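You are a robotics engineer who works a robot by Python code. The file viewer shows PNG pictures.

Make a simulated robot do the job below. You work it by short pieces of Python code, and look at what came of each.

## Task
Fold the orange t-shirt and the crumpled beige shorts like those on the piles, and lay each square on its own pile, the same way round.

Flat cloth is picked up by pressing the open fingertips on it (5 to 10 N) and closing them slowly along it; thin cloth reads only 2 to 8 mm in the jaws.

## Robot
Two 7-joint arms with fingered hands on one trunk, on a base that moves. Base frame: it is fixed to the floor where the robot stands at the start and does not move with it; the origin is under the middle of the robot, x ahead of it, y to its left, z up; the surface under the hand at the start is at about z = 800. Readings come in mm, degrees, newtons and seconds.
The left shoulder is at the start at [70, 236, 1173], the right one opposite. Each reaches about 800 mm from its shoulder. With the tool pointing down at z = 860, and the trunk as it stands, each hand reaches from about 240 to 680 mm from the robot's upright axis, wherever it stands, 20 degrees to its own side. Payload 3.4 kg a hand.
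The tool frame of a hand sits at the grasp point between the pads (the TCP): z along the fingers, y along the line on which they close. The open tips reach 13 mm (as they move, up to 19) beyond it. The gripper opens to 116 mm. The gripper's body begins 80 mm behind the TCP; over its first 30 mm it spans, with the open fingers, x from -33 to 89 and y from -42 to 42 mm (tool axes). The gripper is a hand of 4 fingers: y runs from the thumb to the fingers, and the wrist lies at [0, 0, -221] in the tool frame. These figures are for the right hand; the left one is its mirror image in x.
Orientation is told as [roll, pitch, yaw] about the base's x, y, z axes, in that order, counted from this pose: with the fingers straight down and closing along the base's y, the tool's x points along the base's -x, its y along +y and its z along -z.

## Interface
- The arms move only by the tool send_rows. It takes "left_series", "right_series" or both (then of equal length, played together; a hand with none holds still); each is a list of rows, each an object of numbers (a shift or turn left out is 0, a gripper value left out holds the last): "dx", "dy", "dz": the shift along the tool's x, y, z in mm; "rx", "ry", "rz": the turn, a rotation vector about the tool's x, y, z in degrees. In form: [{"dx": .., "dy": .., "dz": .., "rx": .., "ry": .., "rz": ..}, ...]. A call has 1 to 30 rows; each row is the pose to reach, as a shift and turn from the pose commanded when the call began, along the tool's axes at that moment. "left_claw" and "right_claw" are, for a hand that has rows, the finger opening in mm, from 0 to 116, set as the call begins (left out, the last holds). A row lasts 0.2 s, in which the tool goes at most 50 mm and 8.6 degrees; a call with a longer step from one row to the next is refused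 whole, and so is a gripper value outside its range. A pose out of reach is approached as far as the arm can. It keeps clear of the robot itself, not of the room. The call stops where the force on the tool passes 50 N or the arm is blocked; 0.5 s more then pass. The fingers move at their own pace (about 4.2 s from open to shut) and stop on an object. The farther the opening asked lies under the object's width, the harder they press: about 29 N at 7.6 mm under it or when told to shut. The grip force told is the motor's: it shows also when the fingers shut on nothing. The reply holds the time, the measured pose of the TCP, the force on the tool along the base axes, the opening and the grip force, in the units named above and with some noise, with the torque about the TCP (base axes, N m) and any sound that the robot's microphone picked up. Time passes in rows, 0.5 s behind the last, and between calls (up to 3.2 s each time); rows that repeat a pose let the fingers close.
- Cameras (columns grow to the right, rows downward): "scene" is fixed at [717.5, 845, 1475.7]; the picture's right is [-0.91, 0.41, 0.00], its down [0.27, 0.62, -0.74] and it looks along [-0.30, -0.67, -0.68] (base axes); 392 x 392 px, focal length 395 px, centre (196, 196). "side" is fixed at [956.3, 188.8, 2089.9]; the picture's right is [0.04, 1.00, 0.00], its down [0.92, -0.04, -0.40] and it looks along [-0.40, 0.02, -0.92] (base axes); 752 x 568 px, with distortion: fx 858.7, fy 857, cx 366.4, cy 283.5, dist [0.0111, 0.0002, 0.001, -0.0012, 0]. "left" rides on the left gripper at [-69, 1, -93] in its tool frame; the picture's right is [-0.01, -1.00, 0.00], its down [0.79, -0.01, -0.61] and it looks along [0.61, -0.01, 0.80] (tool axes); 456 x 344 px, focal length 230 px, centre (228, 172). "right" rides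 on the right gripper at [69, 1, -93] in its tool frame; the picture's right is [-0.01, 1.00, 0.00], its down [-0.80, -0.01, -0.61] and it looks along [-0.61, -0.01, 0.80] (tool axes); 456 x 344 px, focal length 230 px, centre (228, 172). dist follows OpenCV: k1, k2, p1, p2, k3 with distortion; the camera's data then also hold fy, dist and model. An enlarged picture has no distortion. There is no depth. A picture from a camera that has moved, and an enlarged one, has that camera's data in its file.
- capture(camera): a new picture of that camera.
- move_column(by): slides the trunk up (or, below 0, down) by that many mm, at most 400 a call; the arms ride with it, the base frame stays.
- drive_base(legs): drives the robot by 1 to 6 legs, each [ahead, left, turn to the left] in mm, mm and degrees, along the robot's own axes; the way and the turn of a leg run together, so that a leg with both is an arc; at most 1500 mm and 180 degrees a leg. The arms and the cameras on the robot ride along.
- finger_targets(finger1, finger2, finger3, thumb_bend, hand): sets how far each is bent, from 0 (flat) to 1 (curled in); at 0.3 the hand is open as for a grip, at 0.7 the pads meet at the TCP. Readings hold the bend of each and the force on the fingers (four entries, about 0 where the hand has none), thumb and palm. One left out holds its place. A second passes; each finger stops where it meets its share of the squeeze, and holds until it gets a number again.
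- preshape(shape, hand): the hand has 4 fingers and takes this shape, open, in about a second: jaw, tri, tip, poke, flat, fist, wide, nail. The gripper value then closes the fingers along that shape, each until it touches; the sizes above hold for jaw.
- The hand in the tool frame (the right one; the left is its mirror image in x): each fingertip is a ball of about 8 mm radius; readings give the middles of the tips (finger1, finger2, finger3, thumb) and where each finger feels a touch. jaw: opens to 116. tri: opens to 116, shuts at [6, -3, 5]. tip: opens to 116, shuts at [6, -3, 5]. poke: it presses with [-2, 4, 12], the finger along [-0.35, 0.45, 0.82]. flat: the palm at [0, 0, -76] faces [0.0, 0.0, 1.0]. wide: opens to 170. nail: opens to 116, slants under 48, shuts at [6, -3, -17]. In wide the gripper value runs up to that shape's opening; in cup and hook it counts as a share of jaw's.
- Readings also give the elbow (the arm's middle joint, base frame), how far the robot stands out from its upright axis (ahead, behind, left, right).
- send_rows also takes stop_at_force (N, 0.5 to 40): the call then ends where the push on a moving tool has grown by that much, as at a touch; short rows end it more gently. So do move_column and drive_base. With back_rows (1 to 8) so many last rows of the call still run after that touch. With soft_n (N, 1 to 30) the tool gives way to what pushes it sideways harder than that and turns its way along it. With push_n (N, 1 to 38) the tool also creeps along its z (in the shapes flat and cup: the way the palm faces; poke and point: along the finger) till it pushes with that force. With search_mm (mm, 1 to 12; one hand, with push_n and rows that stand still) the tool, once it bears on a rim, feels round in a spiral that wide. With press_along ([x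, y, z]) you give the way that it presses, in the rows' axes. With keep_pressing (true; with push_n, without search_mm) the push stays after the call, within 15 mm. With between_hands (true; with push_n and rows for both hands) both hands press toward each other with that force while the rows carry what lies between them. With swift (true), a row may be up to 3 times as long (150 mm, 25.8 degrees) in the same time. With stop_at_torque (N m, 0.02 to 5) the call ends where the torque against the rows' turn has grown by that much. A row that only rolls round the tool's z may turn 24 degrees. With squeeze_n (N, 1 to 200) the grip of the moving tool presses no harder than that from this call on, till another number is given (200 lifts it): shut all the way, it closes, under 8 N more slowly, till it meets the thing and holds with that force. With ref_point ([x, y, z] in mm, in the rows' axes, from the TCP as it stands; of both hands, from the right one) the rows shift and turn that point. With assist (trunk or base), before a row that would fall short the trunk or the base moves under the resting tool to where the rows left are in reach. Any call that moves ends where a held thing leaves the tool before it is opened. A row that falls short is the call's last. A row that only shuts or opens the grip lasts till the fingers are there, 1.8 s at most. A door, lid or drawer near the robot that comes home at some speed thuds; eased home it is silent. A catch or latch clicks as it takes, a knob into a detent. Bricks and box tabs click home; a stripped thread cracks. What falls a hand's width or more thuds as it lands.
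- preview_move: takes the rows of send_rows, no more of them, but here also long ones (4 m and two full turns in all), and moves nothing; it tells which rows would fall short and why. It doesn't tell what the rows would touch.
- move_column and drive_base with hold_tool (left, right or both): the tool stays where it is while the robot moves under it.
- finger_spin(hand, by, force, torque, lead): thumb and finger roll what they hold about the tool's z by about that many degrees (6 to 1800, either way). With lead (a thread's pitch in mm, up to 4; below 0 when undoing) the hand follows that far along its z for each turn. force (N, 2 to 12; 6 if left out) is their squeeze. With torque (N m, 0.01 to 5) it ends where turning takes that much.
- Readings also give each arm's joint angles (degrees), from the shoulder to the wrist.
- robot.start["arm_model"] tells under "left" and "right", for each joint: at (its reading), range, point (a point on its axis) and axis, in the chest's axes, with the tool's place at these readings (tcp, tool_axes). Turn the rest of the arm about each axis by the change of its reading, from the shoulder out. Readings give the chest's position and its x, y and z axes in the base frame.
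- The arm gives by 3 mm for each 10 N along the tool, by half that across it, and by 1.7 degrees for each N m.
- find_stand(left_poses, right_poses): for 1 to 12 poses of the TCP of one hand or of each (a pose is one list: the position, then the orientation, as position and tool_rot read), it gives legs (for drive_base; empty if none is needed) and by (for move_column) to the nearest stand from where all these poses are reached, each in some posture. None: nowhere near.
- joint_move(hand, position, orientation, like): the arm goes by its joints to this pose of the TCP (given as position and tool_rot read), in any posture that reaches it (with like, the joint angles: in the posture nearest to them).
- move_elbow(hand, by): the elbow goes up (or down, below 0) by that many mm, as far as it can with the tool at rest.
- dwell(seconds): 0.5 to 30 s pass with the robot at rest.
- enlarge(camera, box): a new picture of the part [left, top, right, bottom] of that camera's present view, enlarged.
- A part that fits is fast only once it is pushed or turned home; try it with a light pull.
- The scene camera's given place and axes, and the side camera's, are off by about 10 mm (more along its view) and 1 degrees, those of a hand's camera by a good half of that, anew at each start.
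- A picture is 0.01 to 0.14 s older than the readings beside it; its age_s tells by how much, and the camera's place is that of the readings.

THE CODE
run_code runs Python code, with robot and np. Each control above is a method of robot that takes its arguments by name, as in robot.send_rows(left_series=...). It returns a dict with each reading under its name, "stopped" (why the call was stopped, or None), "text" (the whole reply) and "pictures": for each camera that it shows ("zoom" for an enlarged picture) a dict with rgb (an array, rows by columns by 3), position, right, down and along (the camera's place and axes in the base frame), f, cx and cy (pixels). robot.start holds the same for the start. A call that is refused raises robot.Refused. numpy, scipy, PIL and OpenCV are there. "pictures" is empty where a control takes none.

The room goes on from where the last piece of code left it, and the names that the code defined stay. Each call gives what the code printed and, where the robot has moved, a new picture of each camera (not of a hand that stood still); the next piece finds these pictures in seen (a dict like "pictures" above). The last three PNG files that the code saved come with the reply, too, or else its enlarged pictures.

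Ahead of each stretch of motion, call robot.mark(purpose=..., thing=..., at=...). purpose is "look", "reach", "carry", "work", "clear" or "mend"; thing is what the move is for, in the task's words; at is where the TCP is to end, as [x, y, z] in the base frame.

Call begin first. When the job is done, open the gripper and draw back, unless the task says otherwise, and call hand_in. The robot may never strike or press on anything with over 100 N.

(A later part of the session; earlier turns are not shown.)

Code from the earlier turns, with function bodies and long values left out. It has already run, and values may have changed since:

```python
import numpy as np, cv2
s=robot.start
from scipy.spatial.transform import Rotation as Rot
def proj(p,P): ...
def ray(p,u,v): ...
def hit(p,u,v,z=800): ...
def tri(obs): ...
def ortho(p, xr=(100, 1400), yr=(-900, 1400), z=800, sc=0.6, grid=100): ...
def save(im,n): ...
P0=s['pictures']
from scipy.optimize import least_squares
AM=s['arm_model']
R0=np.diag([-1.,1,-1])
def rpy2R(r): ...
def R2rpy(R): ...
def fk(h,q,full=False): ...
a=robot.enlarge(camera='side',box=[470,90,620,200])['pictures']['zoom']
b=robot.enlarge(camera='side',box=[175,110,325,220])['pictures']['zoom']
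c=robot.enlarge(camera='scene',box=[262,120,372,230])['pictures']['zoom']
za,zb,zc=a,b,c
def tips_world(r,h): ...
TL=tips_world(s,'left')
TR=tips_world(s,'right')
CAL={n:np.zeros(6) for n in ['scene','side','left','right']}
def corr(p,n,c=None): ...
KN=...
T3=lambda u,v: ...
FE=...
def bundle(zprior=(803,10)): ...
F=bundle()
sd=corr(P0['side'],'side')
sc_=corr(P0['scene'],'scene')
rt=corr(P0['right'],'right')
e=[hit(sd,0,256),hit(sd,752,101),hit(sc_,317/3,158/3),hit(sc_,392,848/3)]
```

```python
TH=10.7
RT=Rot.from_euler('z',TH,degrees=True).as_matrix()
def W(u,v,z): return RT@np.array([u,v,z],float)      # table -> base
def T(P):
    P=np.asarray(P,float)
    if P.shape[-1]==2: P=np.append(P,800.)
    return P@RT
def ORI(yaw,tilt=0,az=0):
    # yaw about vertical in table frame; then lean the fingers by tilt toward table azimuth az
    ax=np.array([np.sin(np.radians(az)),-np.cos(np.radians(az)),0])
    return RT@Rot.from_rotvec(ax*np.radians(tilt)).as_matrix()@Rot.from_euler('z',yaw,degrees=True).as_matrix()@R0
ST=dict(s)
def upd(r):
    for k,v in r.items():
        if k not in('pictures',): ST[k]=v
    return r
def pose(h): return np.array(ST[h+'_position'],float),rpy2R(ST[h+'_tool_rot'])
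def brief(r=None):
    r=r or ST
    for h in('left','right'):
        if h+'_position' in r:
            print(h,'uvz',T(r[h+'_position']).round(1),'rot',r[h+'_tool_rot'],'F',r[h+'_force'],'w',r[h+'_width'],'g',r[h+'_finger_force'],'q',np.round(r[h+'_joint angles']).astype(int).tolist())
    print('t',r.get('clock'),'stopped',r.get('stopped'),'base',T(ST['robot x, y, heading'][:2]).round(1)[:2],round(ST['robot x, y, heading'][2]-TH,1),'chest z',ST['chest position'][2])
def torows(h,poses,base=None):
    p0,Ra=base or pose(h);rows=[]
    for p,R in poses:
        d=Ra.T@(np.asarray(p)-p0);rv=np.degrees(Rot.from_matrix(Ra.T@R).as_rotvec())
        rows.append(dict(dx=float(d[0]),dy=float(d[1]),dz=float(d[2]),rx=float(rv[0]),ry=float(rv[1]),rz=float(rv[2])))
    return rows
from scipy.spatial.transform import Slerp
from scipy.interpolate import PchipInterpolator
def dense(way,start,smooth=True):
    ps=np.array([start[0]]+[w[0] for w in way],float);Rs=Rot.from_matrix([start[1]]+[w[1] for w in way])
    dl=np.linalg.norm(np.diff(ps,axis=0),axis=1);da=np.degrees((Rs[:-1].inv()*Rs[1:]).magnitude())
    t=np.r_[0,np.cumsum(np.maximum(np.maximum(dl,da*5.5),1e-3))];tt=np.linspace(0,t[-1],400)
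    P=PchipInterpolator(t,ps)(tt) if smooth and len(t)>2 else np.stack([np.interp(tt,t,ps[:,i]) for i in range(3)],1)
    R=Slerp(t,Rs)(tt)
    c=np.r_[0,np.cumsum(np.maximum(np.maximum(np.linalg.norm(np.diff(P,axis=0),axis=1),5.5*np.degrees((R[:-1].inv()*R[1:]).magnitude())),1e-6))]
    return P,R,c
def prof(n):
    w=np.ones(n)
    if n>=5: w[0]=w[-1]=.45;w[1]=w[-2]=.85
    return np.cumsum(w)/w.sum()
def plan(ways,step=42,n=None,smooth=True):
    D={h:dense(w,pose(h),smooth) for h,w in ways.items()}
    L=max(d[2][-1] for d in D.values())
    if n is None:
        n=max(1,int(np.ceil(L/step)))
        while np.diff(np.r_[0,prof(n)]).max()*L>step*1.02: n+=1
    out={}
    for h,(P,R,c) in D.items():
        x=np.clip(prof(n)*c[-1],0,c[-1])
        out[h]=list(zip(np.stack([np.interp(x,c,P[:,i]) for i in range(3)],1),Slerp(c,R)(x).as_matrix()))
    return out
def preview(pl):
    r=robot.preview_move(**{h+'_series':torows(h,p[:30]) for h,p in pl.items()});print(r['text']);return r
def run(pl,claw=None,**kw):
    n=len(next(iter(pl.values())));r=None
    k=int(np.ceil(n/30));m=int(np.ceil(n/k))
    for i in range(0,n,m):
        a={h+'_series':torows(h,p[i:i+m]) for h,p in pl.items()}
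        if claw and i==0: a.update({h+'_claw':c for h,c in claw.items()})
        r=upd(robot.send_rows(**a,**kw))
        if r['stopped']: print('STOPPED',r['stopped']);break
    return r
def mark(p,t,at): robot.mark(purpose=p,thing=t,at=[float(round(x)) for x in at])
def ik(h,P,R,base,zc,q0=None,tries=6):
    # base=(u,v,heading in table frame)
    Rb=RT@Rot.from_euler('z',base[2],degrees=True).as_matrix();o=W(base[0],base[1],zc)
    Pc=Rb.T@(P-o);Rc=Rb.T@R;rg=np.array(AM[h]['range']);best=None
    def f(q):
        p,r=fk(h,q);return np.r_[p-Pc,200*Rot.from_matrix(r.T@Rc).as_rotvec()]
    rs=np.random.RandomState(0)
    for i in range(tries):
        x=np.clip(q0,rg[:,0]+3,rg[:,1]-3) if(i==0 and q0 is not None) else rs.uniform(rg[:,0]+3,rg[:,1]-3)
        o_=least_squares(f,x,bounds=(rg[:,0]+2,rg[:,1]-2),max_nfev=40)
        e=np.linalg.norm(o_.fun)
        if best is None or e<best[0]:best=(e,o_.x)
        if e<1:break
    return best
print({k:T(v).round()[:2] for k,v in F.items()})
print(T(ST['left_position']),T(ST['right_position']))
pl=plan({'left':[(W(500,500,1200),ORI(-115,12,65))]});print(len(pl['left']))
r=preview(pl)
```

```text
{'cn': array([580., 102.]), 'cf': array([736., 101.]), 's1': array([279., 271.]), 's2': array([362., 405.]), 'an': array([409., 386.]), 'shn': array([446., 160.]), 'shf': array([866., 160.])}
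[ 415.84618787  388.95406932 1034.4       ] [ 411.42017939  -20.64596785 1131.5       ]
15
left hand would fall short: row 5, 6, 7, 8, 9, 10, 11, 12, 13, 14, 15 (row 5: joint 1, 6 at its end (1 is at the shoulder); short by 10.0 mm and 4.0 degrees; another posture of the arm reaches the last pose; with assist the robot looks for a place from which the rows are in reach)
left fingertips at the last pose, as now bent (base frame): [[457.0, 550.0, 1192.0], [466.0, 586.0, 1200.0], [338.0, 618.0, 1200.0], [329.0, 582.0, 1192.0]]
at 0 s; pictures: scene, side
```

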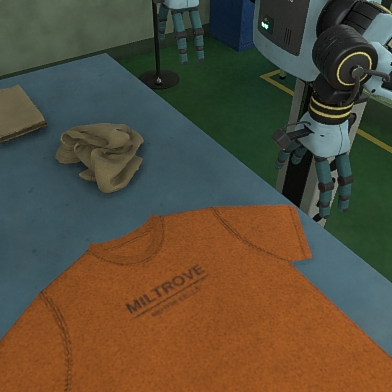

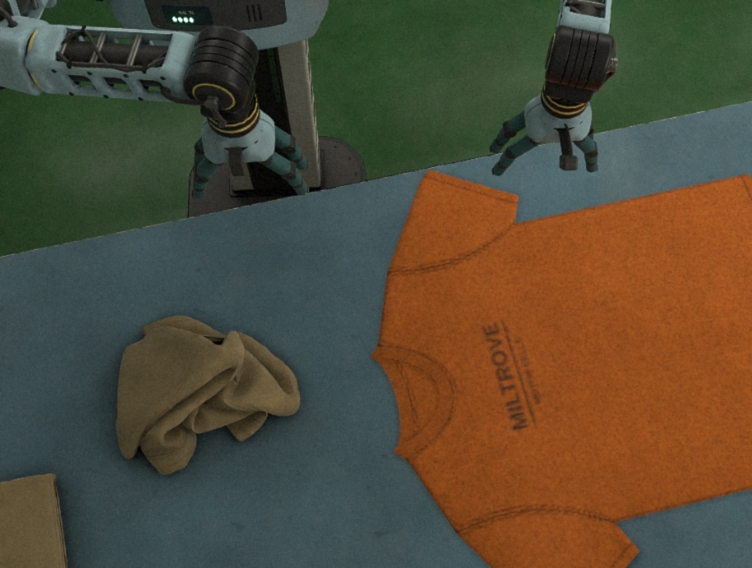

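```python
def fkfast(h,q):
    m=FKC[h];R=np.eye(3);t=np.zeros(3);pts=[];axs=[]
    for i in range(7):
        a,p,K,K2=m[i];pts.append(R@p+t);axs.append(R@a)
        th=np.radians(q[i]-AM[h]['at'][i]);Ri=np.eye(3)+np.sin(th)*K+(1-np.cos(th))*K2
        t=R@(p-Ri@p)+t;R=R@Ri
    return R@np.array(AM[h]['tcp'])+t,R@np.array(AM[h]['tool_axes']).T,np.array(pts),np.array(axs)
FKC={}
for h in AM:
    FKC[h]=[]
    for a,p in zip(AM[h]['axis'],AM[h]['point']):
        a=np.array(a)/np.linalg.norm(a);K=np.array([[0,-a[2],a[1]],[a[2],0,-a[0]],[-a[1],a[0],0]]);FKC[h].append((a,np.array(p),K,K@K))
def ik1(h,Pc,Rc,q,it=60,cen=0.05):
    rg=np.array(AM[h]['range']);q=np.array(q,float);mid=rg.mean(1);hw=(rg[:,1]-rg[:,0])/2
    for k in range(it):
        p,R,pts,ax=fkfast(h,q);e=np.r_[Pc-p,200*cv2.Rodrigues(Rc@R.T)[0].ravel()]
        J=np.vstack([np.cross(ax,p-pts).T,200*ax.T])
        Ji=J.T@np.linalg.inv(J@J.T+100*np.eye(6));dq=np.degrees(Ji@e)
        if k<it-12:
            g=-((q-mid)/hw)**5*hw*cen;dq+=(np.eye(7)-Ji@J)@g
        mx=np.abs(dq).max()
        if mx>20:dq*=20/mx
        q=np.clip(q+dq,rg[:,0]+2,rg[:,1]-2)
    p,R,pts,ax=fkfast(h,q);e=np.r_[Pc-p,200*cv2.Rodrigues(Rc@R.T)[0].ravel()]
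    return np.linalg.norm(e),q,pts[3],np.minimum(q-rg[:,0],rg[:,1]-q).min()
def toC(P,R,base,zc):
    Rb=RT@Rot.from_euler('z',base[2],degrees=True).as_matrix();return Rb.T@(P-W(base[0],base[1],zc)),Rb.T@R
def sols(h,P,R,base,zc,n=14):
    Pc,Rc=toC(P,R,base,zc);rg=np.array(AM[h]['range']);rs=np.random.RandomState(1);out=[]
    for i in range(n):
        e,q,el,m=ik1(h,Pc,Rc,rs.uniform(rg[:,0],rg[:,1]),100,0.15)
        if e<2 and not any(np.abs(q-o[0]).max()<15 for o in out): out.append((q,el,m))
    return out
for nm,h,P,R,b in [('look','left',W(500,500,1200),ORI(-115,12,65),(0,0,-TH)),
   ('near hem','left',W(420,760,810),ORI(-90),(60,480,0)),('near hem','left',W(420,760,810),ORI(-180),(60,480,0)),
   ('near sh','right',W(420,200,810),ORI(90),(60,480,0)),('near sh','right',W(420,200,810),ORI(0),(60,480,0))]:
    print(nm,h)
    for q,el,m in sols(h,P,R,b,1173):print('  ',q.round(),el.round(),round(m))
```

```text
look left
   [ -5. 142. -14.  71. -45.  85. 143.] [114. 408. 208.] 5
   [ -4. 124.  10.  70. 110. -99. -28.] [107. 459. 154.] 16
   [125.   0.  87.  70.  57.  91.  90.] [291. 263. 158.] 23
near hem left
   [ 41.  72. -65. 123.  66. -79.  49.] [147. 487. -72.] 21
   [-54. 130.  17. 123.  88. -41.  59.] [232. 437.  87.] 12
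   [   3.   51.  -18.  123.   50. -100.   36.] [ 104.  442. -176.] 15
   [ -53.  132.   15.  123.  -91.   39. -121.] [236. 430.  93.] 13
near hem left
   [-54. 132.  16. 123. -91.  40. 149.] [235. 432.  91.] 12
   [-54. 130.  17. 123.  88. -41. -31.] [232. 436.  87.] 12
   [ 31.  70. -54. 123.  64. -82. -42.] [140. 484. -87.] 21
   [  44.   73.  -68.  123. -113.   78.  140.] [149. 487. -68.] 21
near sh right
   [ -54.  131.   17.  123.   88.  -41. -120.] [ 235. -438.   87.] 12
   [-54. 133.  16. 123. -91.  40.  60.] [ 238. -434.   91.] 12
   [  52.   73.  -76.  123.   68.  -77. -129.] [ 155. -491.  -61.] 21
   [  52.   73.  -76.  123. -112.   77.   51.] [ 156. -491.  -62.] 21
near sh right
   [-54. 132.  16. 123. -92.  40. 150.] [ 237. -435.   90.] 12
   [-54. 131.  17. 123.  88. -42. -30.] [ 234. -439.   86.] 12
   [ 32.  70. -55. 123.  64. -82. -41.] [ 142. -487.  -90.] 21
   [  44.   72.  -68.  123. -113.   79.  140.] [ 151. -490.  -72.] 21
at 0 s; pictures: none, as the robot has not moved
```

```python
import io,contextlib
for P,R in [(W(560,480,1120),ORI(-125,30,50)),(W(560,470,1150),ORI(-130,35,50)),(W(540,460,1100),ORI(-130,25,50))]:
    pl=plan({'left':[(P,R)]});print(len(pl['left']));r=preview(pl)
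```

```text
17
every row is in reach
left fingertips at the last pose, as now bent (base frame): [[514.0, 534.0, 1110.0], [527.0, 564.0, 1129.0], [408.0, 620.0, 1123.0], [395.0, 589.0, 1104.0]]
18
every row is in reach
left fingertips at the last pose, as now bent (base frame): [[513.0, 521.0, 1136.0], [528.0, 548.0, 1158.0], [413.0, 613.0, 1158.0], [398.0, 586.0, 1136.0]]
17
every row is in reach
left fingertips at the last pose, as now bent (base frame): [[494.0, 506.0, 1089.0], [511.0, 536.0, 1105.0], [396.0, 600.0, 1105.0], [379.0, 570.0, 1088.0]]
at 0 s; pictures: scene, side
```

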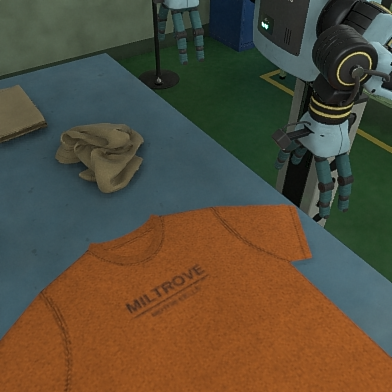

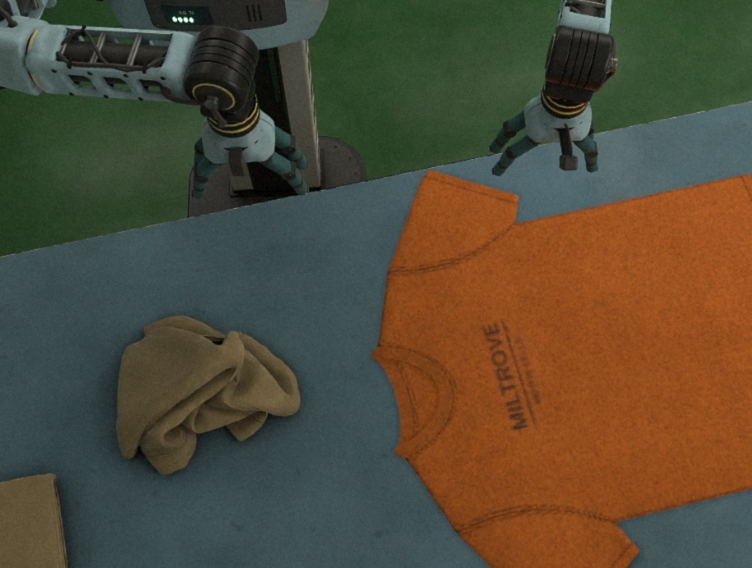

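```python
P,R=W(560,480,1150),ORI(-128,30,52)
mark('look','pile of t-shirts',P)
r=run(plan({'left':[(P,R)]}));brief()
L1=r['pictures']['left'];print(r['text'])
```

```text
left uvz [ 558.7  479.  1151.2] rot [-0.1, 30.0, -117.2] F [0.1, 0.3, -1.1] w 115.9 g 0.1 q [-39, 101, 63, 91, 70, -102, -25]
right uvz [ 411.8  -20.6 1131.4] rot [0.0, 0.1, -0.1] F [0.3, 0.1, 0.0] w 115.9 g 0.0 q [117, 5, -88, 80, 116, -98, -13]
t 4.7 stopped None base [1.7 0.5] -10.5 chest z 1172.7
Traceback (most recent call last):
  File "code10", line 5, in <module>
    L1=r['pictures']['left'];print(r['text'])
       ~~~~~~~~~~~~~^^^^^^^^
KeyError: 'left'
at 5 s; pictures: scene, left, side
```

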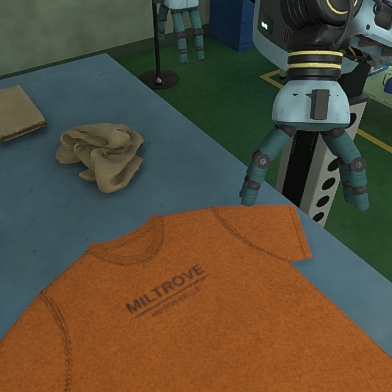

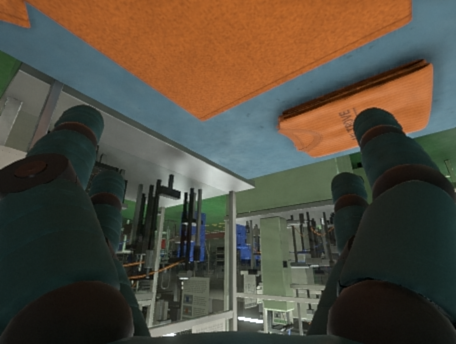

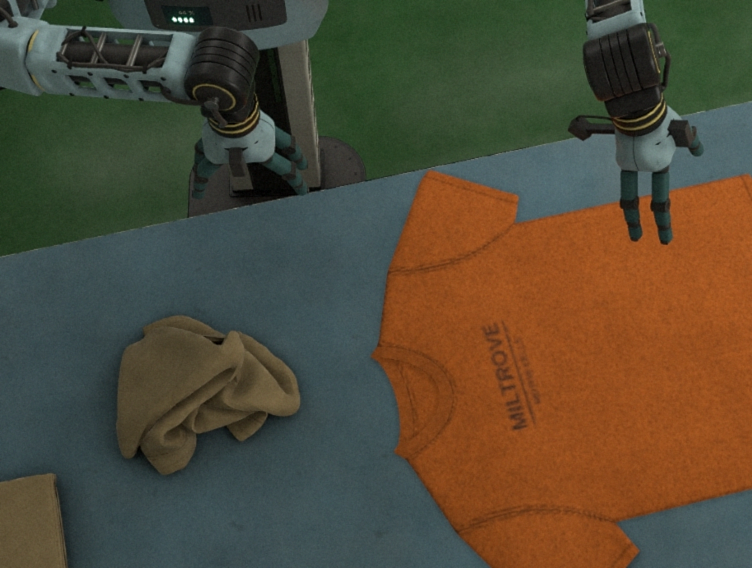

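```python
L1=seen['left'];print(r['text'])
def zoom(cam,box):
    return corr(robot.enlarge(camera=cam,box=[int(b) for b in box])['pictures']['zoom'],cam)
def orthoT(p,ur=(200,1150),vr=(-900,1500),z=803,sc=0.6,grid=100):
    q=dict(p)
    for k in('position','right','down','along'):q[k]=np.asarray(p[k])@RT
    return ortho(q,ur,vr,z,sc,grid)
zl=zoom('left',[270,40,440,168])
save(np.ascontiguousarray(cv2.resize(zl['rgb'],None,fx=2.5,fy=2.5,interpolation=cv2.INTER_CUBIC)[::-1,::-1]),'a')
save(orthoT(corr(L1,'left'),(200,1200),(300,1600),803,0.9),'b')
```

```text
clock: 4.7
left_position: [460.1, 574.4, 1151.2]
left_tool_rot: [-0.1, 30.0, -117.2]
left_force: [0.1, 0.3, -1.1]
left_moment: [0.02, -0.03, -0.03]
left_width: 115.9
left_finger_force: 0.1
left_shape: jaw
left_bend: [0.3, 0.3, 0.3, 0.3]
left_finger forces: [0.1, 0.0, 0.0, 0.0, 0.0, 0.0]
left_fingertips: [[-18.8, 65.9, 4.9], [18.0, 65.6, 4.3], [18.3, -65.5, 5.3], [-19.4, -66.2, 5.3]]
left_joint angles: [-39.2, 100.8, 62.8, 90.9, 69.8, -102.0, -24.8]
left_elbow: [128.0, 500.0, 1224.0]
right_position: [408.5, 56.2, 1131.4]
right_tool_rot: [0.0, 0.1, -0.1]
right_force: [0.3, 0.1, 0.0]
right_moment: [-0.02, 0.05, 0.0]
right_width: 115.9
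right_finger_force: 0.0
right_shape: jaw
right_bend: [0.3, 0.3, 0.3, 0.3]
right_finger forces: [0.1, 0.0, 0.0, 0.0, 0.0, 0.0]
right_fingertips: [[18.9, 66.0, 5.1], [-18.8, 66.5, 5.3], [-18.7, -66.0, 5.2], [18.7, -65.5, 5.6]]
right_joint angles: [117.0, 5.1, -88.4, 80.1, 116.0, -98.1, -12.7]
right_elbow: [315.0, -232.0, 1298.0]
left joints allow a turn about the tool's z of: [140.0, -190.0]
trunk travel left (down, up): [-679.0, 261.0]
robot x, y, heading: [1.6, 0.8, 0.2]
stands out: [540.0, 260.0, 630.0, 300.0]
chest position: [2.9, 2.1, 1172.7]
chest axes: [[1.0, 0.0, -0.0024], [0.0, 1.0, -0.0018], [0.0024, 0.0018, 1.0]]
at 5 s; pictures: a.png, b.png
```

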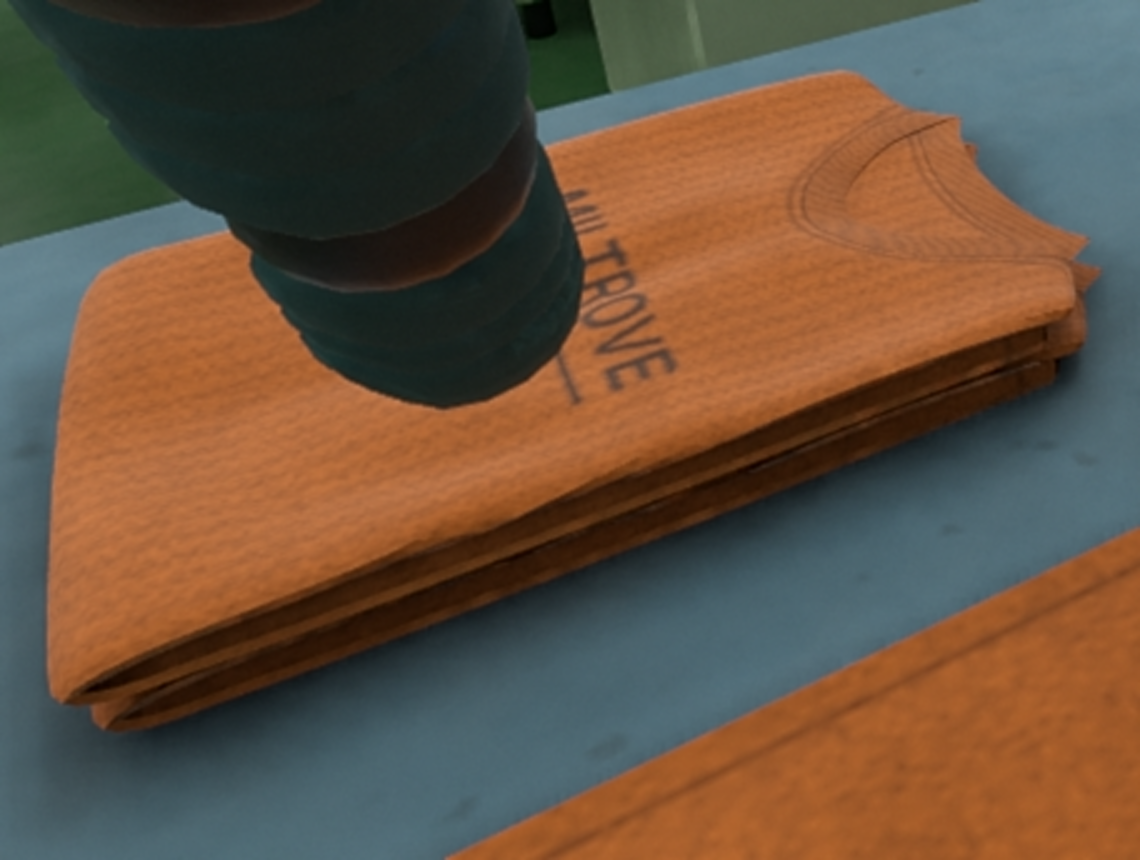

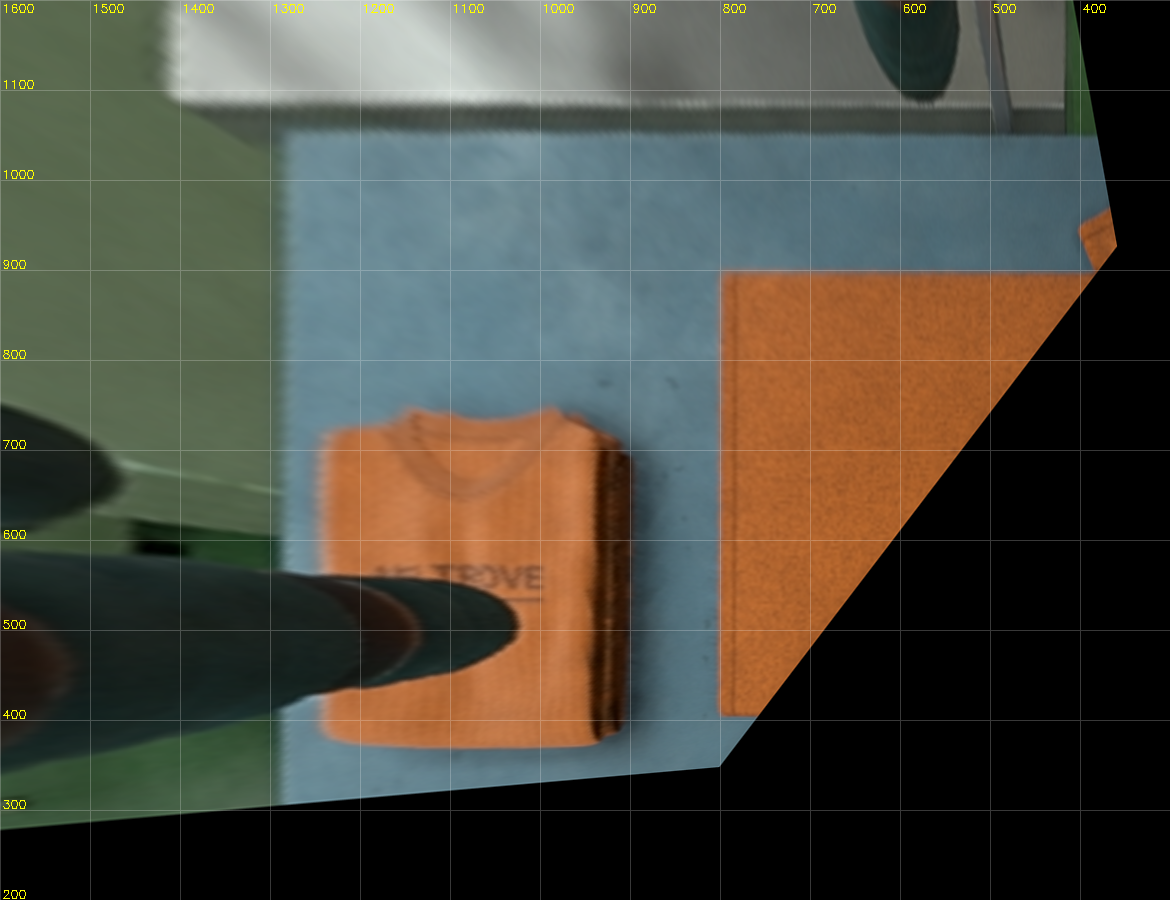

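```python
z1=zoom('left',[360,0,436,57]);z2=zoom('left',[165,80,241,137]);z3=zoom('side',[350,335,480,470])
save(np.hstack([z1['rgb'],z2['rgb']]),'a');save(z3['rgb'],'b')
z4=zoom('left',[265,95,341,160]);z5=zoom('left',[375,45,451,110])
save(cv2.resize(np.hstack([z4['rgb'][::-1,::-1],z5['rgb'][::-1,::-1]]),None,fx=1.6,fy=1.6,interpolation=cv2.INTER_CUBIC),'c')
```

```text
at 5 s; pictures: a.png, b.png, c.png
```

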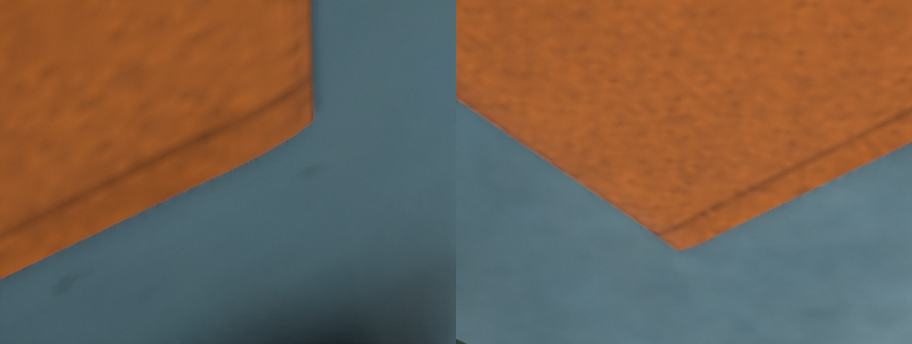

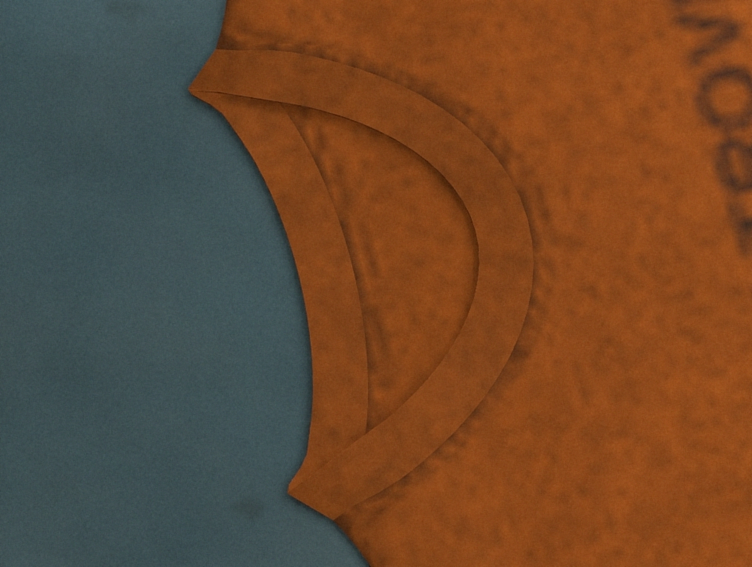

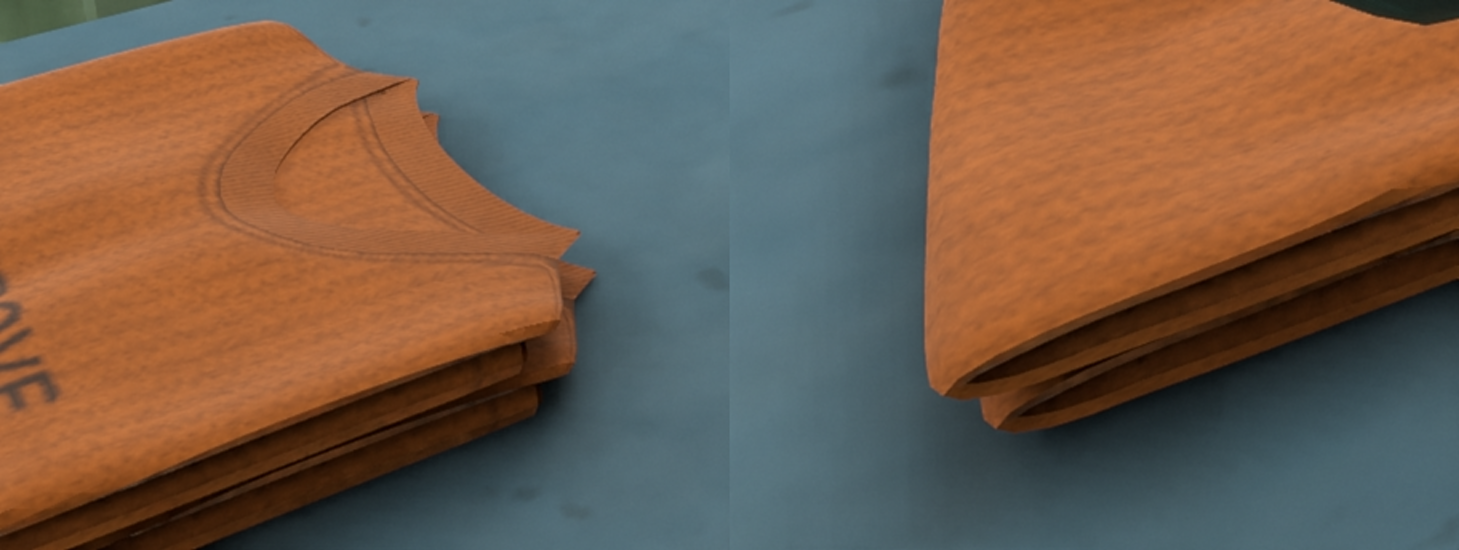

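```python
sd=corr(seen['side'],'side');sc_=corr(seen['scene'],'scene')
for z in (150,200,250,300): print(z,hit(corr(zb,'side'),292,408,z).round(),hit(corr(zb,'side'),727,392,z).round(),hit(corr(zb,'side'),65,480,z).round())
z1=zoom('scene',[240,0,392,230]);z2=zoom('side',[90,0,390,220])
save(cv2.resize(z1['rgb'],None,fx=2,fy=2),'a');save(z2['rgb'],'b')
# column's vertical edges in the scene picture: where do they cross given x
for uv in [(297,85),(277,190),(307,90),(324,205),(302,205)]:
    o=sc_['position'];d=ray(sc_,*uv)
    print(uv,[ (o+d*(y-o[1])/d[1]).round() for y in(-85,85)])
```

```text
150 [-119. -122.  150.] [-119.  101.  150.] [ -83. -236.  150.]
200 [ -91. -114.  200.] [-91. 103. 200.] [ -56. -225.  200.]
250 [ -64. -106.  250.] [-63. 105. 250.] [ -29. -214.  250.]
300 [-36. -98. 300.] [-35. 108. 300.] [  -2. -203.  300.]
(297, 85) [array([-42., -85., 875.]), array([ 97.,  85., 986.])]
(277, 190) [array([-40., -85., 424.]), array([ 98.,  85., 617.])]
(307, 90) [array([-86., -85., 848.]), array([ 61.,  85., 964.])]
(324, 205) [array([-320.,  -85.,  229.]), array([-130.,   85.,  458.])]
(302, 205) [array([-190.,  -85.,  281.]), array([-24.,  85., 500.])]
at 5 s; pictures: a.png, b.png
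```

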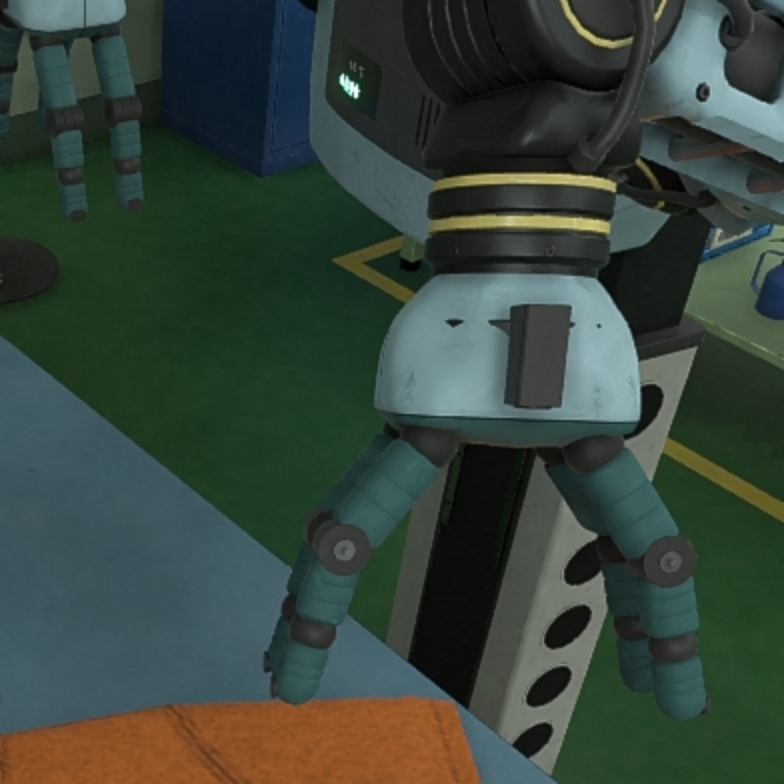

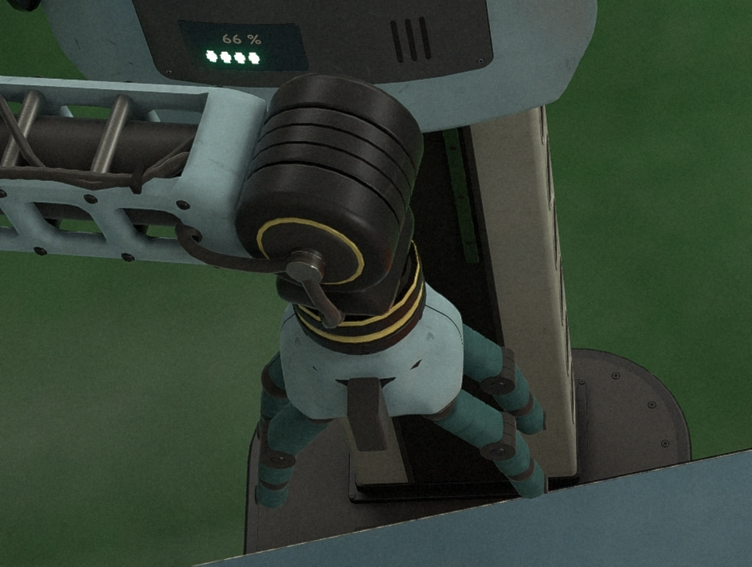

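```python
def PZ(P,R): return [float(x) for x in np.r_[P,R2rpy(R)]]
def stand(lp=None,rp=None):
    a={}
    if lp:a['left_poses']=[PZ(*x) for x in lp]
    if rp:a['right_poses']=[PZ(*x) for x in rp]
    r=robot.find_stand(**a);print({k:v for k,v in r.items() if k in('legs','by')},r['text'][:300]);return r
for u in (515,700,790,900):
    print(u);stand([(W(u,775,815),ORI(-90))],[(W(u,150,815),ORI(-90))])
print('pile');stand([(W(720,1150,860),ORI(-180))],[(W(720,930,860),ORI(0))])
print('pile2');stand([(W(950,-450,860),ORI(-180))],[(W(680,-450,860),ORI(0))])
```

```text
515
{'legs': [[150.0, 225.0, 0.0]], 'by': 0.0} legs: [[150.0, 225.0, 0.0]]
by: 0.0
700
{'legs': [[225.0, 300.0, 0.0]], 'by': 0.0} legs: [[225.0, 300.0, 0.0]]
by: 0.0
790
{'legs': [[225.0, 375.0, 0.0], [0.0, 0.0, 15.0]], 'by': -100.0} legs: [[225.0, 375.0, 0.0], [0.0, 0.0, 15.0]]
by: -100.0
900
{'legs': None, 'by': None} legs: None
by: None
pile
{'legs': [[75.0, 975.0, 0.0], [0.0, 0.0, 15.0]], 'by': 0.0} legs: [[75.0, 975.0, 0.0], [0.0, 0.0, 15.0]]
by: 0.0
pile2
{'legs': None, 'by': None} legs: None
by: None
at 5 s; pictures: scene, side
```

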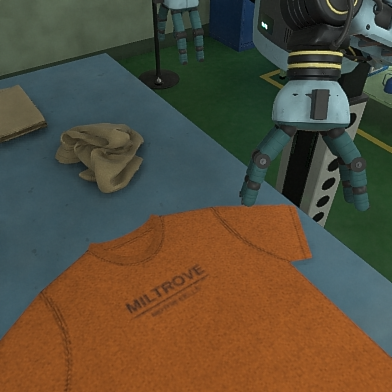

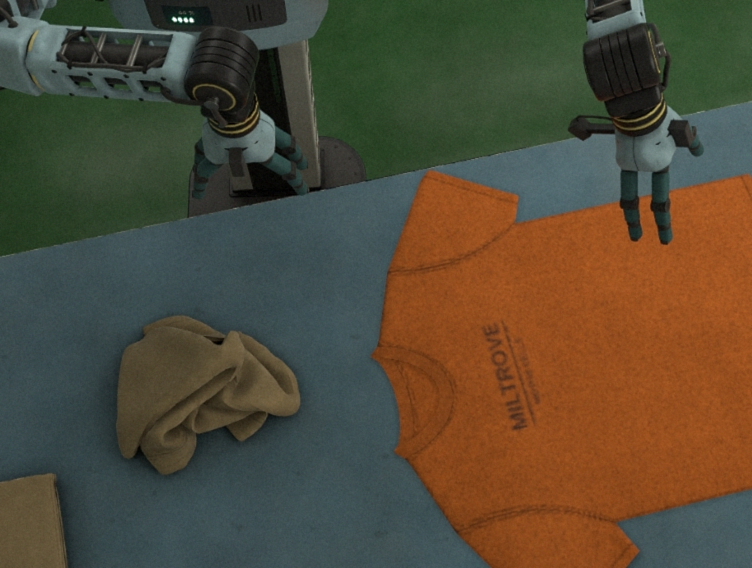

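```python
def basepose():
    x,y,hd=ST['robot x, y, heading'];t=T([x,y]);return t[0],t[1],hd-TH
def leg(frm,to):
    th=np.radians(to[2]-frm[2]);d=np.array([to[0]-frm[0],to[1]-frm[1]]);a=-(np.radians(frm[2])+th/2)
    k=1 if abs(th)<1e-4 else (th/2)/np.sin(th/2)
    return [float(k*(np.cos(a)*d[0]-np.sin(a)*d[1])),float(k*(np.sin(a)*d[0]+np.cos(a)*d[1])),float(np.degrees(th))]
def drive(*tos,**kw):
    f=basepose();legs=[]
    for t in tos: legs.append(leg(f,t));f=t
    return upd(robot.drive_base(legs=legs,**kw))
def after(h,to):
    f=basepose();p=T(ST[h+'_position']);a=np.radians(to[2]-f[2]);d=p[:2]-np.array(f[:2])
    return W(to[0]+np.cos(a)*d[0]-np.sin(a)*d[1],to[1]+np.sin(a)*d[0]+np.cos(a)*d[1],p[2])
B=(-50,470,0)
for nm,h,P,R,zc in [('g','left',W(515,770,812),ORI(-90),1173),('g','right',W(515,172,812),ORI(-90),1173),
   ('top','left',W(235,770,1350),ORI(-90,10),1433),('top','right',W(235,172,1350),ORI(-90,10),1433)]:
    print(nm,h)
    for q,el,m in sols(h,P,R,B,zc):print('  ',q.round(),el.round(),round(m))
mark('reach','orange t-shirt',after('left',B))
r=drive(B);brief()
```

```text
g left
   [ 66.  40. -75.  63.  74. -81.  22.] [278. 388. -85.] 34
   [  43.   -5.   20.   63.  -17. -103.  -16.] [ 273.  223. -181.] 12
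g right
   [ 66.  40. -75.  64.  74. -81.  23.] [ 280. -391.  -86.] 34
   [  42.   -4.   18.   64.  -16. -104.  -15.] [ 272. -228. -184.] 11
top left
top right
left uvz [ 414.2 1045.7 1150.4] rot [-0.1, 29.9, -106.6] F [0.5, 0.0, -0.8] w 115.9 g 0.0 q [-39, 101, 63, 91, 70, -102, -25]
right uvz [ 361.6  527.5 1131.5] rot [-0.1, 0.1, 10.4] F [-0.3, -0.3, -0.1] w 115.9 g 0.0 q [117, 5, -88, 80, 116, -98, -13]
t 8.3 stopped None base [-45.7 474.2] -0.4 chest z 1172.7
at 8 s; pictures: scene, right, left, side
```

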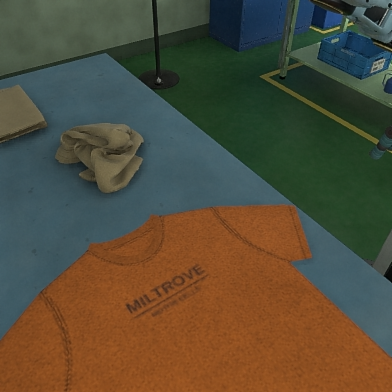

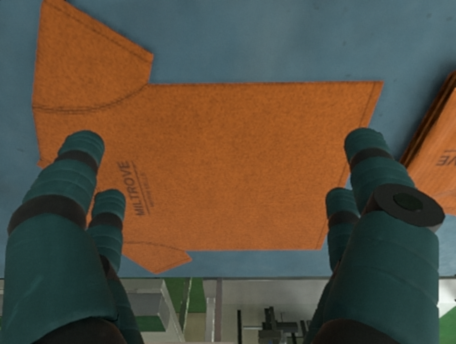

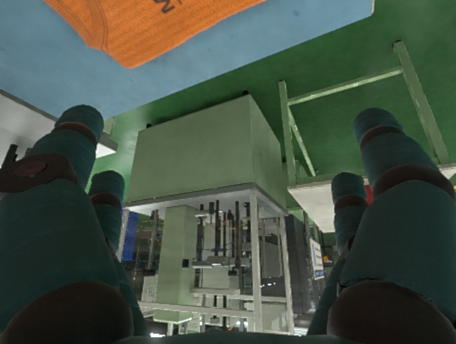

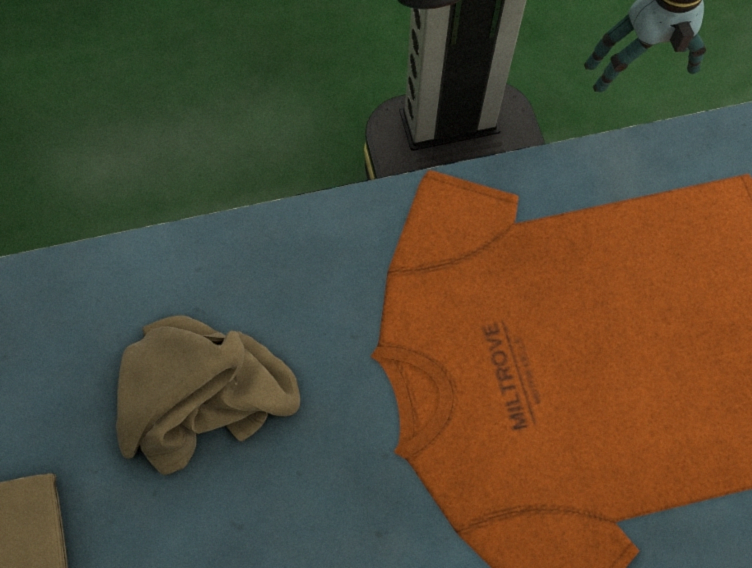

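```python
R2=seen['right'];L2=seen['left'];S2=seen['side']
def rawzoom(cam,box): return robot.enlarge(camera=cam,box=[int(b) for b in box])['pictures']['zoom']
im=cv2.resize(R2['rgb'],None,fx=3,fy=3,interpolation=cv2.INTER_CUBIC);save(im,'a')
save(cv2.resize(L1['rgb'][:200],None,fx=3,fy=3,interpolation=cv2.INTER_CUBIC),'b')
save(cv2.resize(L2['rgb'][:140],None,fx=3,fy=3,interpolation=cv2.INTER_CUBIC),'c')
for bu in(-50,-120):
  for t in (20,35,50,65):
    o=sols('left',W(235,770,1350),ORI(-90,t),(bu,470,0),1433,8)
    print(bu,t,[(q.round().astype(int).tolist(),round(m)) for q,el,m in o][:3])
```

```text
-50 20 []
-50 35 []
-50 50 []
-50 65 []
-120 20 [([-4, 88, 35, 140, 97, -99, 49], 4), ([31, 110, -6, 140, 107, -79, 45], 4)]
-120 35 []
-120 50 []
-120 65 []
at 8 s; pictures: a.png, b.png, c.png
```

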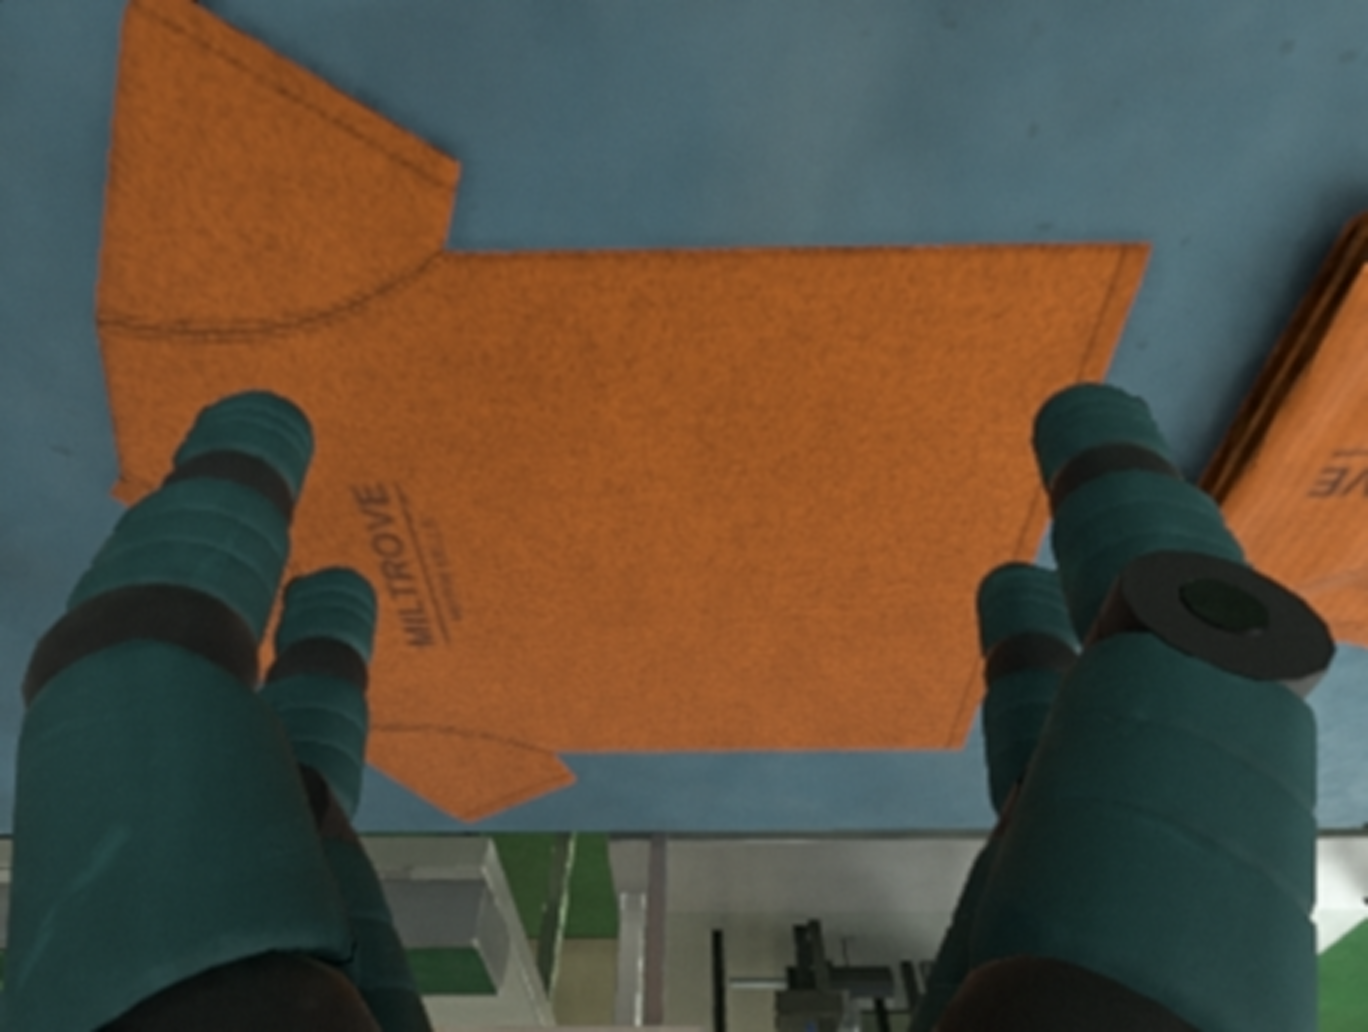

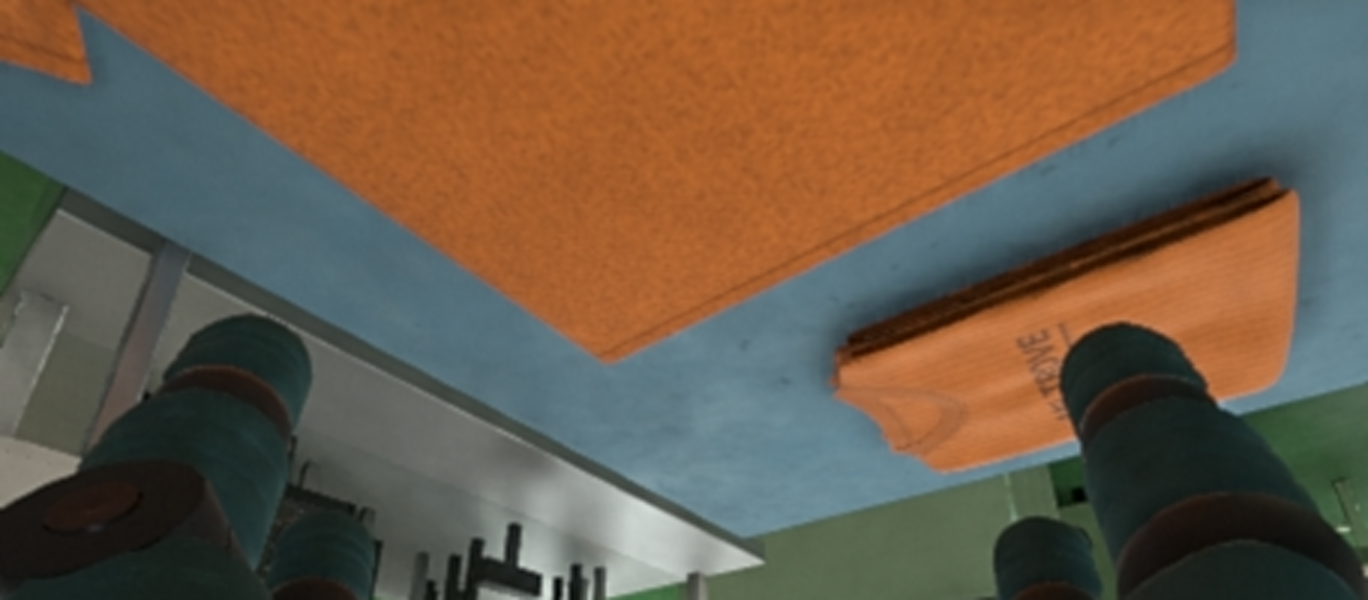

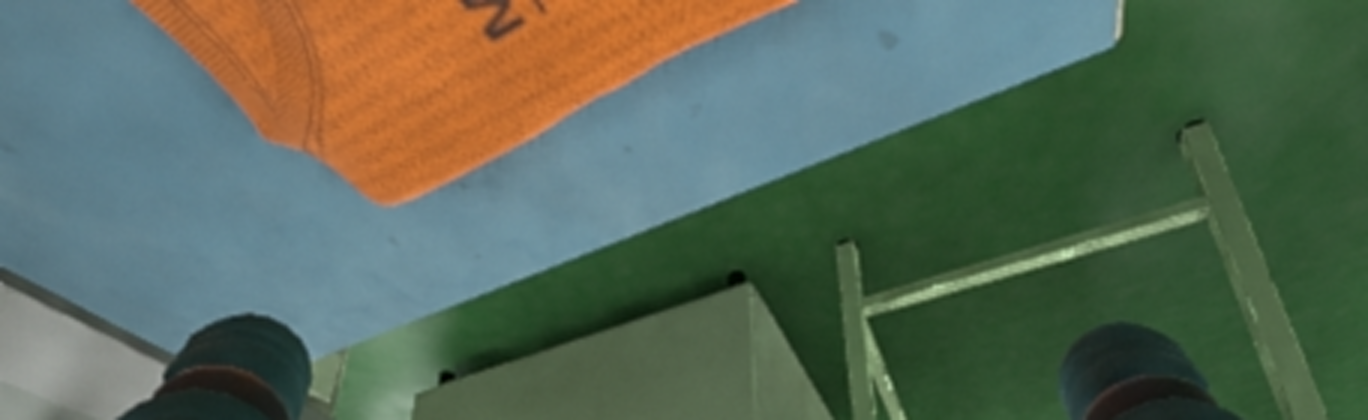

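```python
FE['cn'].append(('right',R2,T3(110,494)))
FE['s2'].append(('right',R2,T3(461,162)))
FE['an'].append(('right',R2,T3(444,252)))
FE['shn'].append(('right',R2,T3(96,319)))
FE['hn']=[('right',R2,T3(1152,241)),('left',L1,T3(1236,61))]
FE['hf']=[('right',R2,T3(964,748)),('left',L1,T3(609,363))]
FE['f2']=[('right',R2,T3(577,781)),('left',L1,T3(91,83)),('side',P0['side'],(639.5,553.5))]
FE['af']=[('right',R2,T3(556,752)),('left',L1,T3(77,5)),('side',P0['side'],(616,521.5))]
F=bundle();print({k:T(v).round()[:2] for k,v in F.items()})
l1=corr(L1,'left');l2=corr(L2,'left');r2=corr(R2,'right')
print('far sleeve tip',T(hit(r2,*T3(470,822),805)).round())
X,e=tri([(l1,*T3(893,450)),(l2,*T3(262,137))]);print('pile collar tip L',T(X).round(),e)
X,e=tri([(l1,*T3(940,472)),(l2,*T3(385,206))]);print('pile corner far L',T(X).round(),e)
zc_=corr(z4 if False else zl,'left',np.zeros(6))
def zf(u,v): return (456-u/2.5,344-v/2.5)
for nm,uv in dict(collarR=(1088,241),collarL=(960,119),farR=(1070,318),nearR=(62,703),nearL=(100,272),farL=(848,70),lowhem=(1054,382),lowfold=(112,730)).items():
    print(nm,[T(hit(zl,*zf(*uv),z)).round()[:2] for z in(803,825,835,845)])
```

```text
scene [-2.63 -4.14 -1.17 -0.82  0.06 -0.19]
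side [ 6.3   4.03 -4.82 -0.71 -0.61  0.2 ]
left [ 0.28  0.06  1.98 -0.37  0.08 -0.22]
right [ 0.01 -4.1  -1.6   0.52  0.11  0.01]
z 802.0336787334627 rms 0.4974021332991917 max 1.4866933034513397
{'cn': array([577., 100.]), 'cf': array([734., 100.]), 's1': array([274., 270.]), 's2': array([358., 405.]), 'an': array([406., 386.]), 'shn': array([444., 159.]), 'shf': array([864., 160.]), 'hn': array([405., 802.]), 'hf': array([901., 805.]), 'f2': array([953., 407.]), 'af': array([903., 389.])}
far sleeve tip [1028.  278.  805.]
pile collar tip L [ 733. 1105.  825.] [np.float64(0.5), np.float64(0.5)]
pile corner far L [ 701. 1171.  835.] [np.float64(1.2), np.float64(1.2)]
collarR [array([748., 984.]), array([734., 951.]), array([727., 936.]), array([721., 921.])]
collarL [array([ 747., 1137.]), array([ 733., 1096.]), array([ 727., 1077.]), array([ 721., 1058.])]
farR [array([714., 932.]), array([702., 902.]), array([696., 889.]), array([691., 875.])]
nearR [array([375., 935.]), array([382., 905.]), array([385., 891.]), array([388., 877.])]
nearL [array([ 380., 1232.]), array([ 386., 1185.]), array([ 389., 1164.]), array([ 392., 1143.])]
farL [array([ 719., 1235.]), array([ 707., 1188.]), array([ 701., 1167.]), array([ 695., 1145.])]
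lowhem [array([690., 895.]), array([679., 867.]), array([674., 855.]), array([669., 842.])]
lowfold [array([388., 913.]), array([393., 884.]), array([396., 871.]), array([399., 857.])]
at 8 s; pictures: none, as the robot has not moved
```

```python
UF=513
wl=[(W(520,772,1060),ORI(-90)),(W(UF,772,815),ORI(-90)),(W(480,772,1080),ORI(-90,25)),(W(450,772,1350),ORI(-90,65)),(W(370,772,1000),ORI(-90,10))]
wr=[(W(UF,174,1000),ORI(-90)),(W(UF,174,815),ORI(-90)),(W(480,174,1080),ORI(-90,25)),(W(450,174,1350),ORI(-90,65)),(W(370,174,1000),ORI(-90,10))]
r=robot.preview_move(left_series=torows('left',wl),right_series=torows('right',wr));print(r['text'])
print({k:v for k,v in r.items() if k not in('text','pictures')})
for P,R in wl[2:]:
    print([(q.round().astype(int).tolist(),round(m)) for q,el,m in sols('left',P,R,basepose(),1173,8)][:4])
```

```text
left hand would fall short: row 2 (row 2: joint 1, 2 at its end (1 is at the shoulder); short by 68.0 mm and 0.0 degrees; another posture of the arm reaches the last pose; with assist the robot looks for a place from which the rows are in reach)
left fingertips at the last pose, as now bent (base frame): [[289.0, 820.0, 1007.0], [282.0, 858.0, 1007.0], [154.0, 834.0, 984.0], [161.0, 796.0, 984.0]]
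right fingertips at the last pose, as now bent (base frame): [[392.0, 269.0, 1007.0], [399.0, 231.0, 1006.0], [271.0, 207.0, 983.0], [264.0, 244.0, 983.0]]
{'stopped': None, 'left hand would fall short': 'row 2 (row 2: joint 1, 2 at its end (1 is at the shoulder); short by 68.0 mm and 0.0 degrees; another posture of the arm reaches the last pose; with assist the robot looks for a place from which the rows are in reach)', 'left fingertips at the last pose, as now bent (base frame)': [[289.0, 820.0, 1007.0], [282.0, 858.0, 1007.0], [154.0, 834.0, 984.0], [161.0, 796.0, 984.0]], 'right fingertips at the last pose, as now bent (base frame)': [[392.0, 269.0, 1007.0], [399.0, 231.0, 1006.0], [271.0, 207.0, 983.0], [264.0, 244.0, 983.0]]}
[([96, 68, -78, 109, 81, -87, 41], 28), ([-30, 123, 36, 109, 102, -63, 40], 24)]
[([1, 114, 43, 115, 90, -65, 46], 29), ([8, 118, 34, 115, -87, 61, -134], 29)]
[([81, 79, -72, 125, 87, -92, 46], 19), ([-20, 115, 21, 125, 102, -69, 44], 19)]
at 8 s; pictures: scene, side
```

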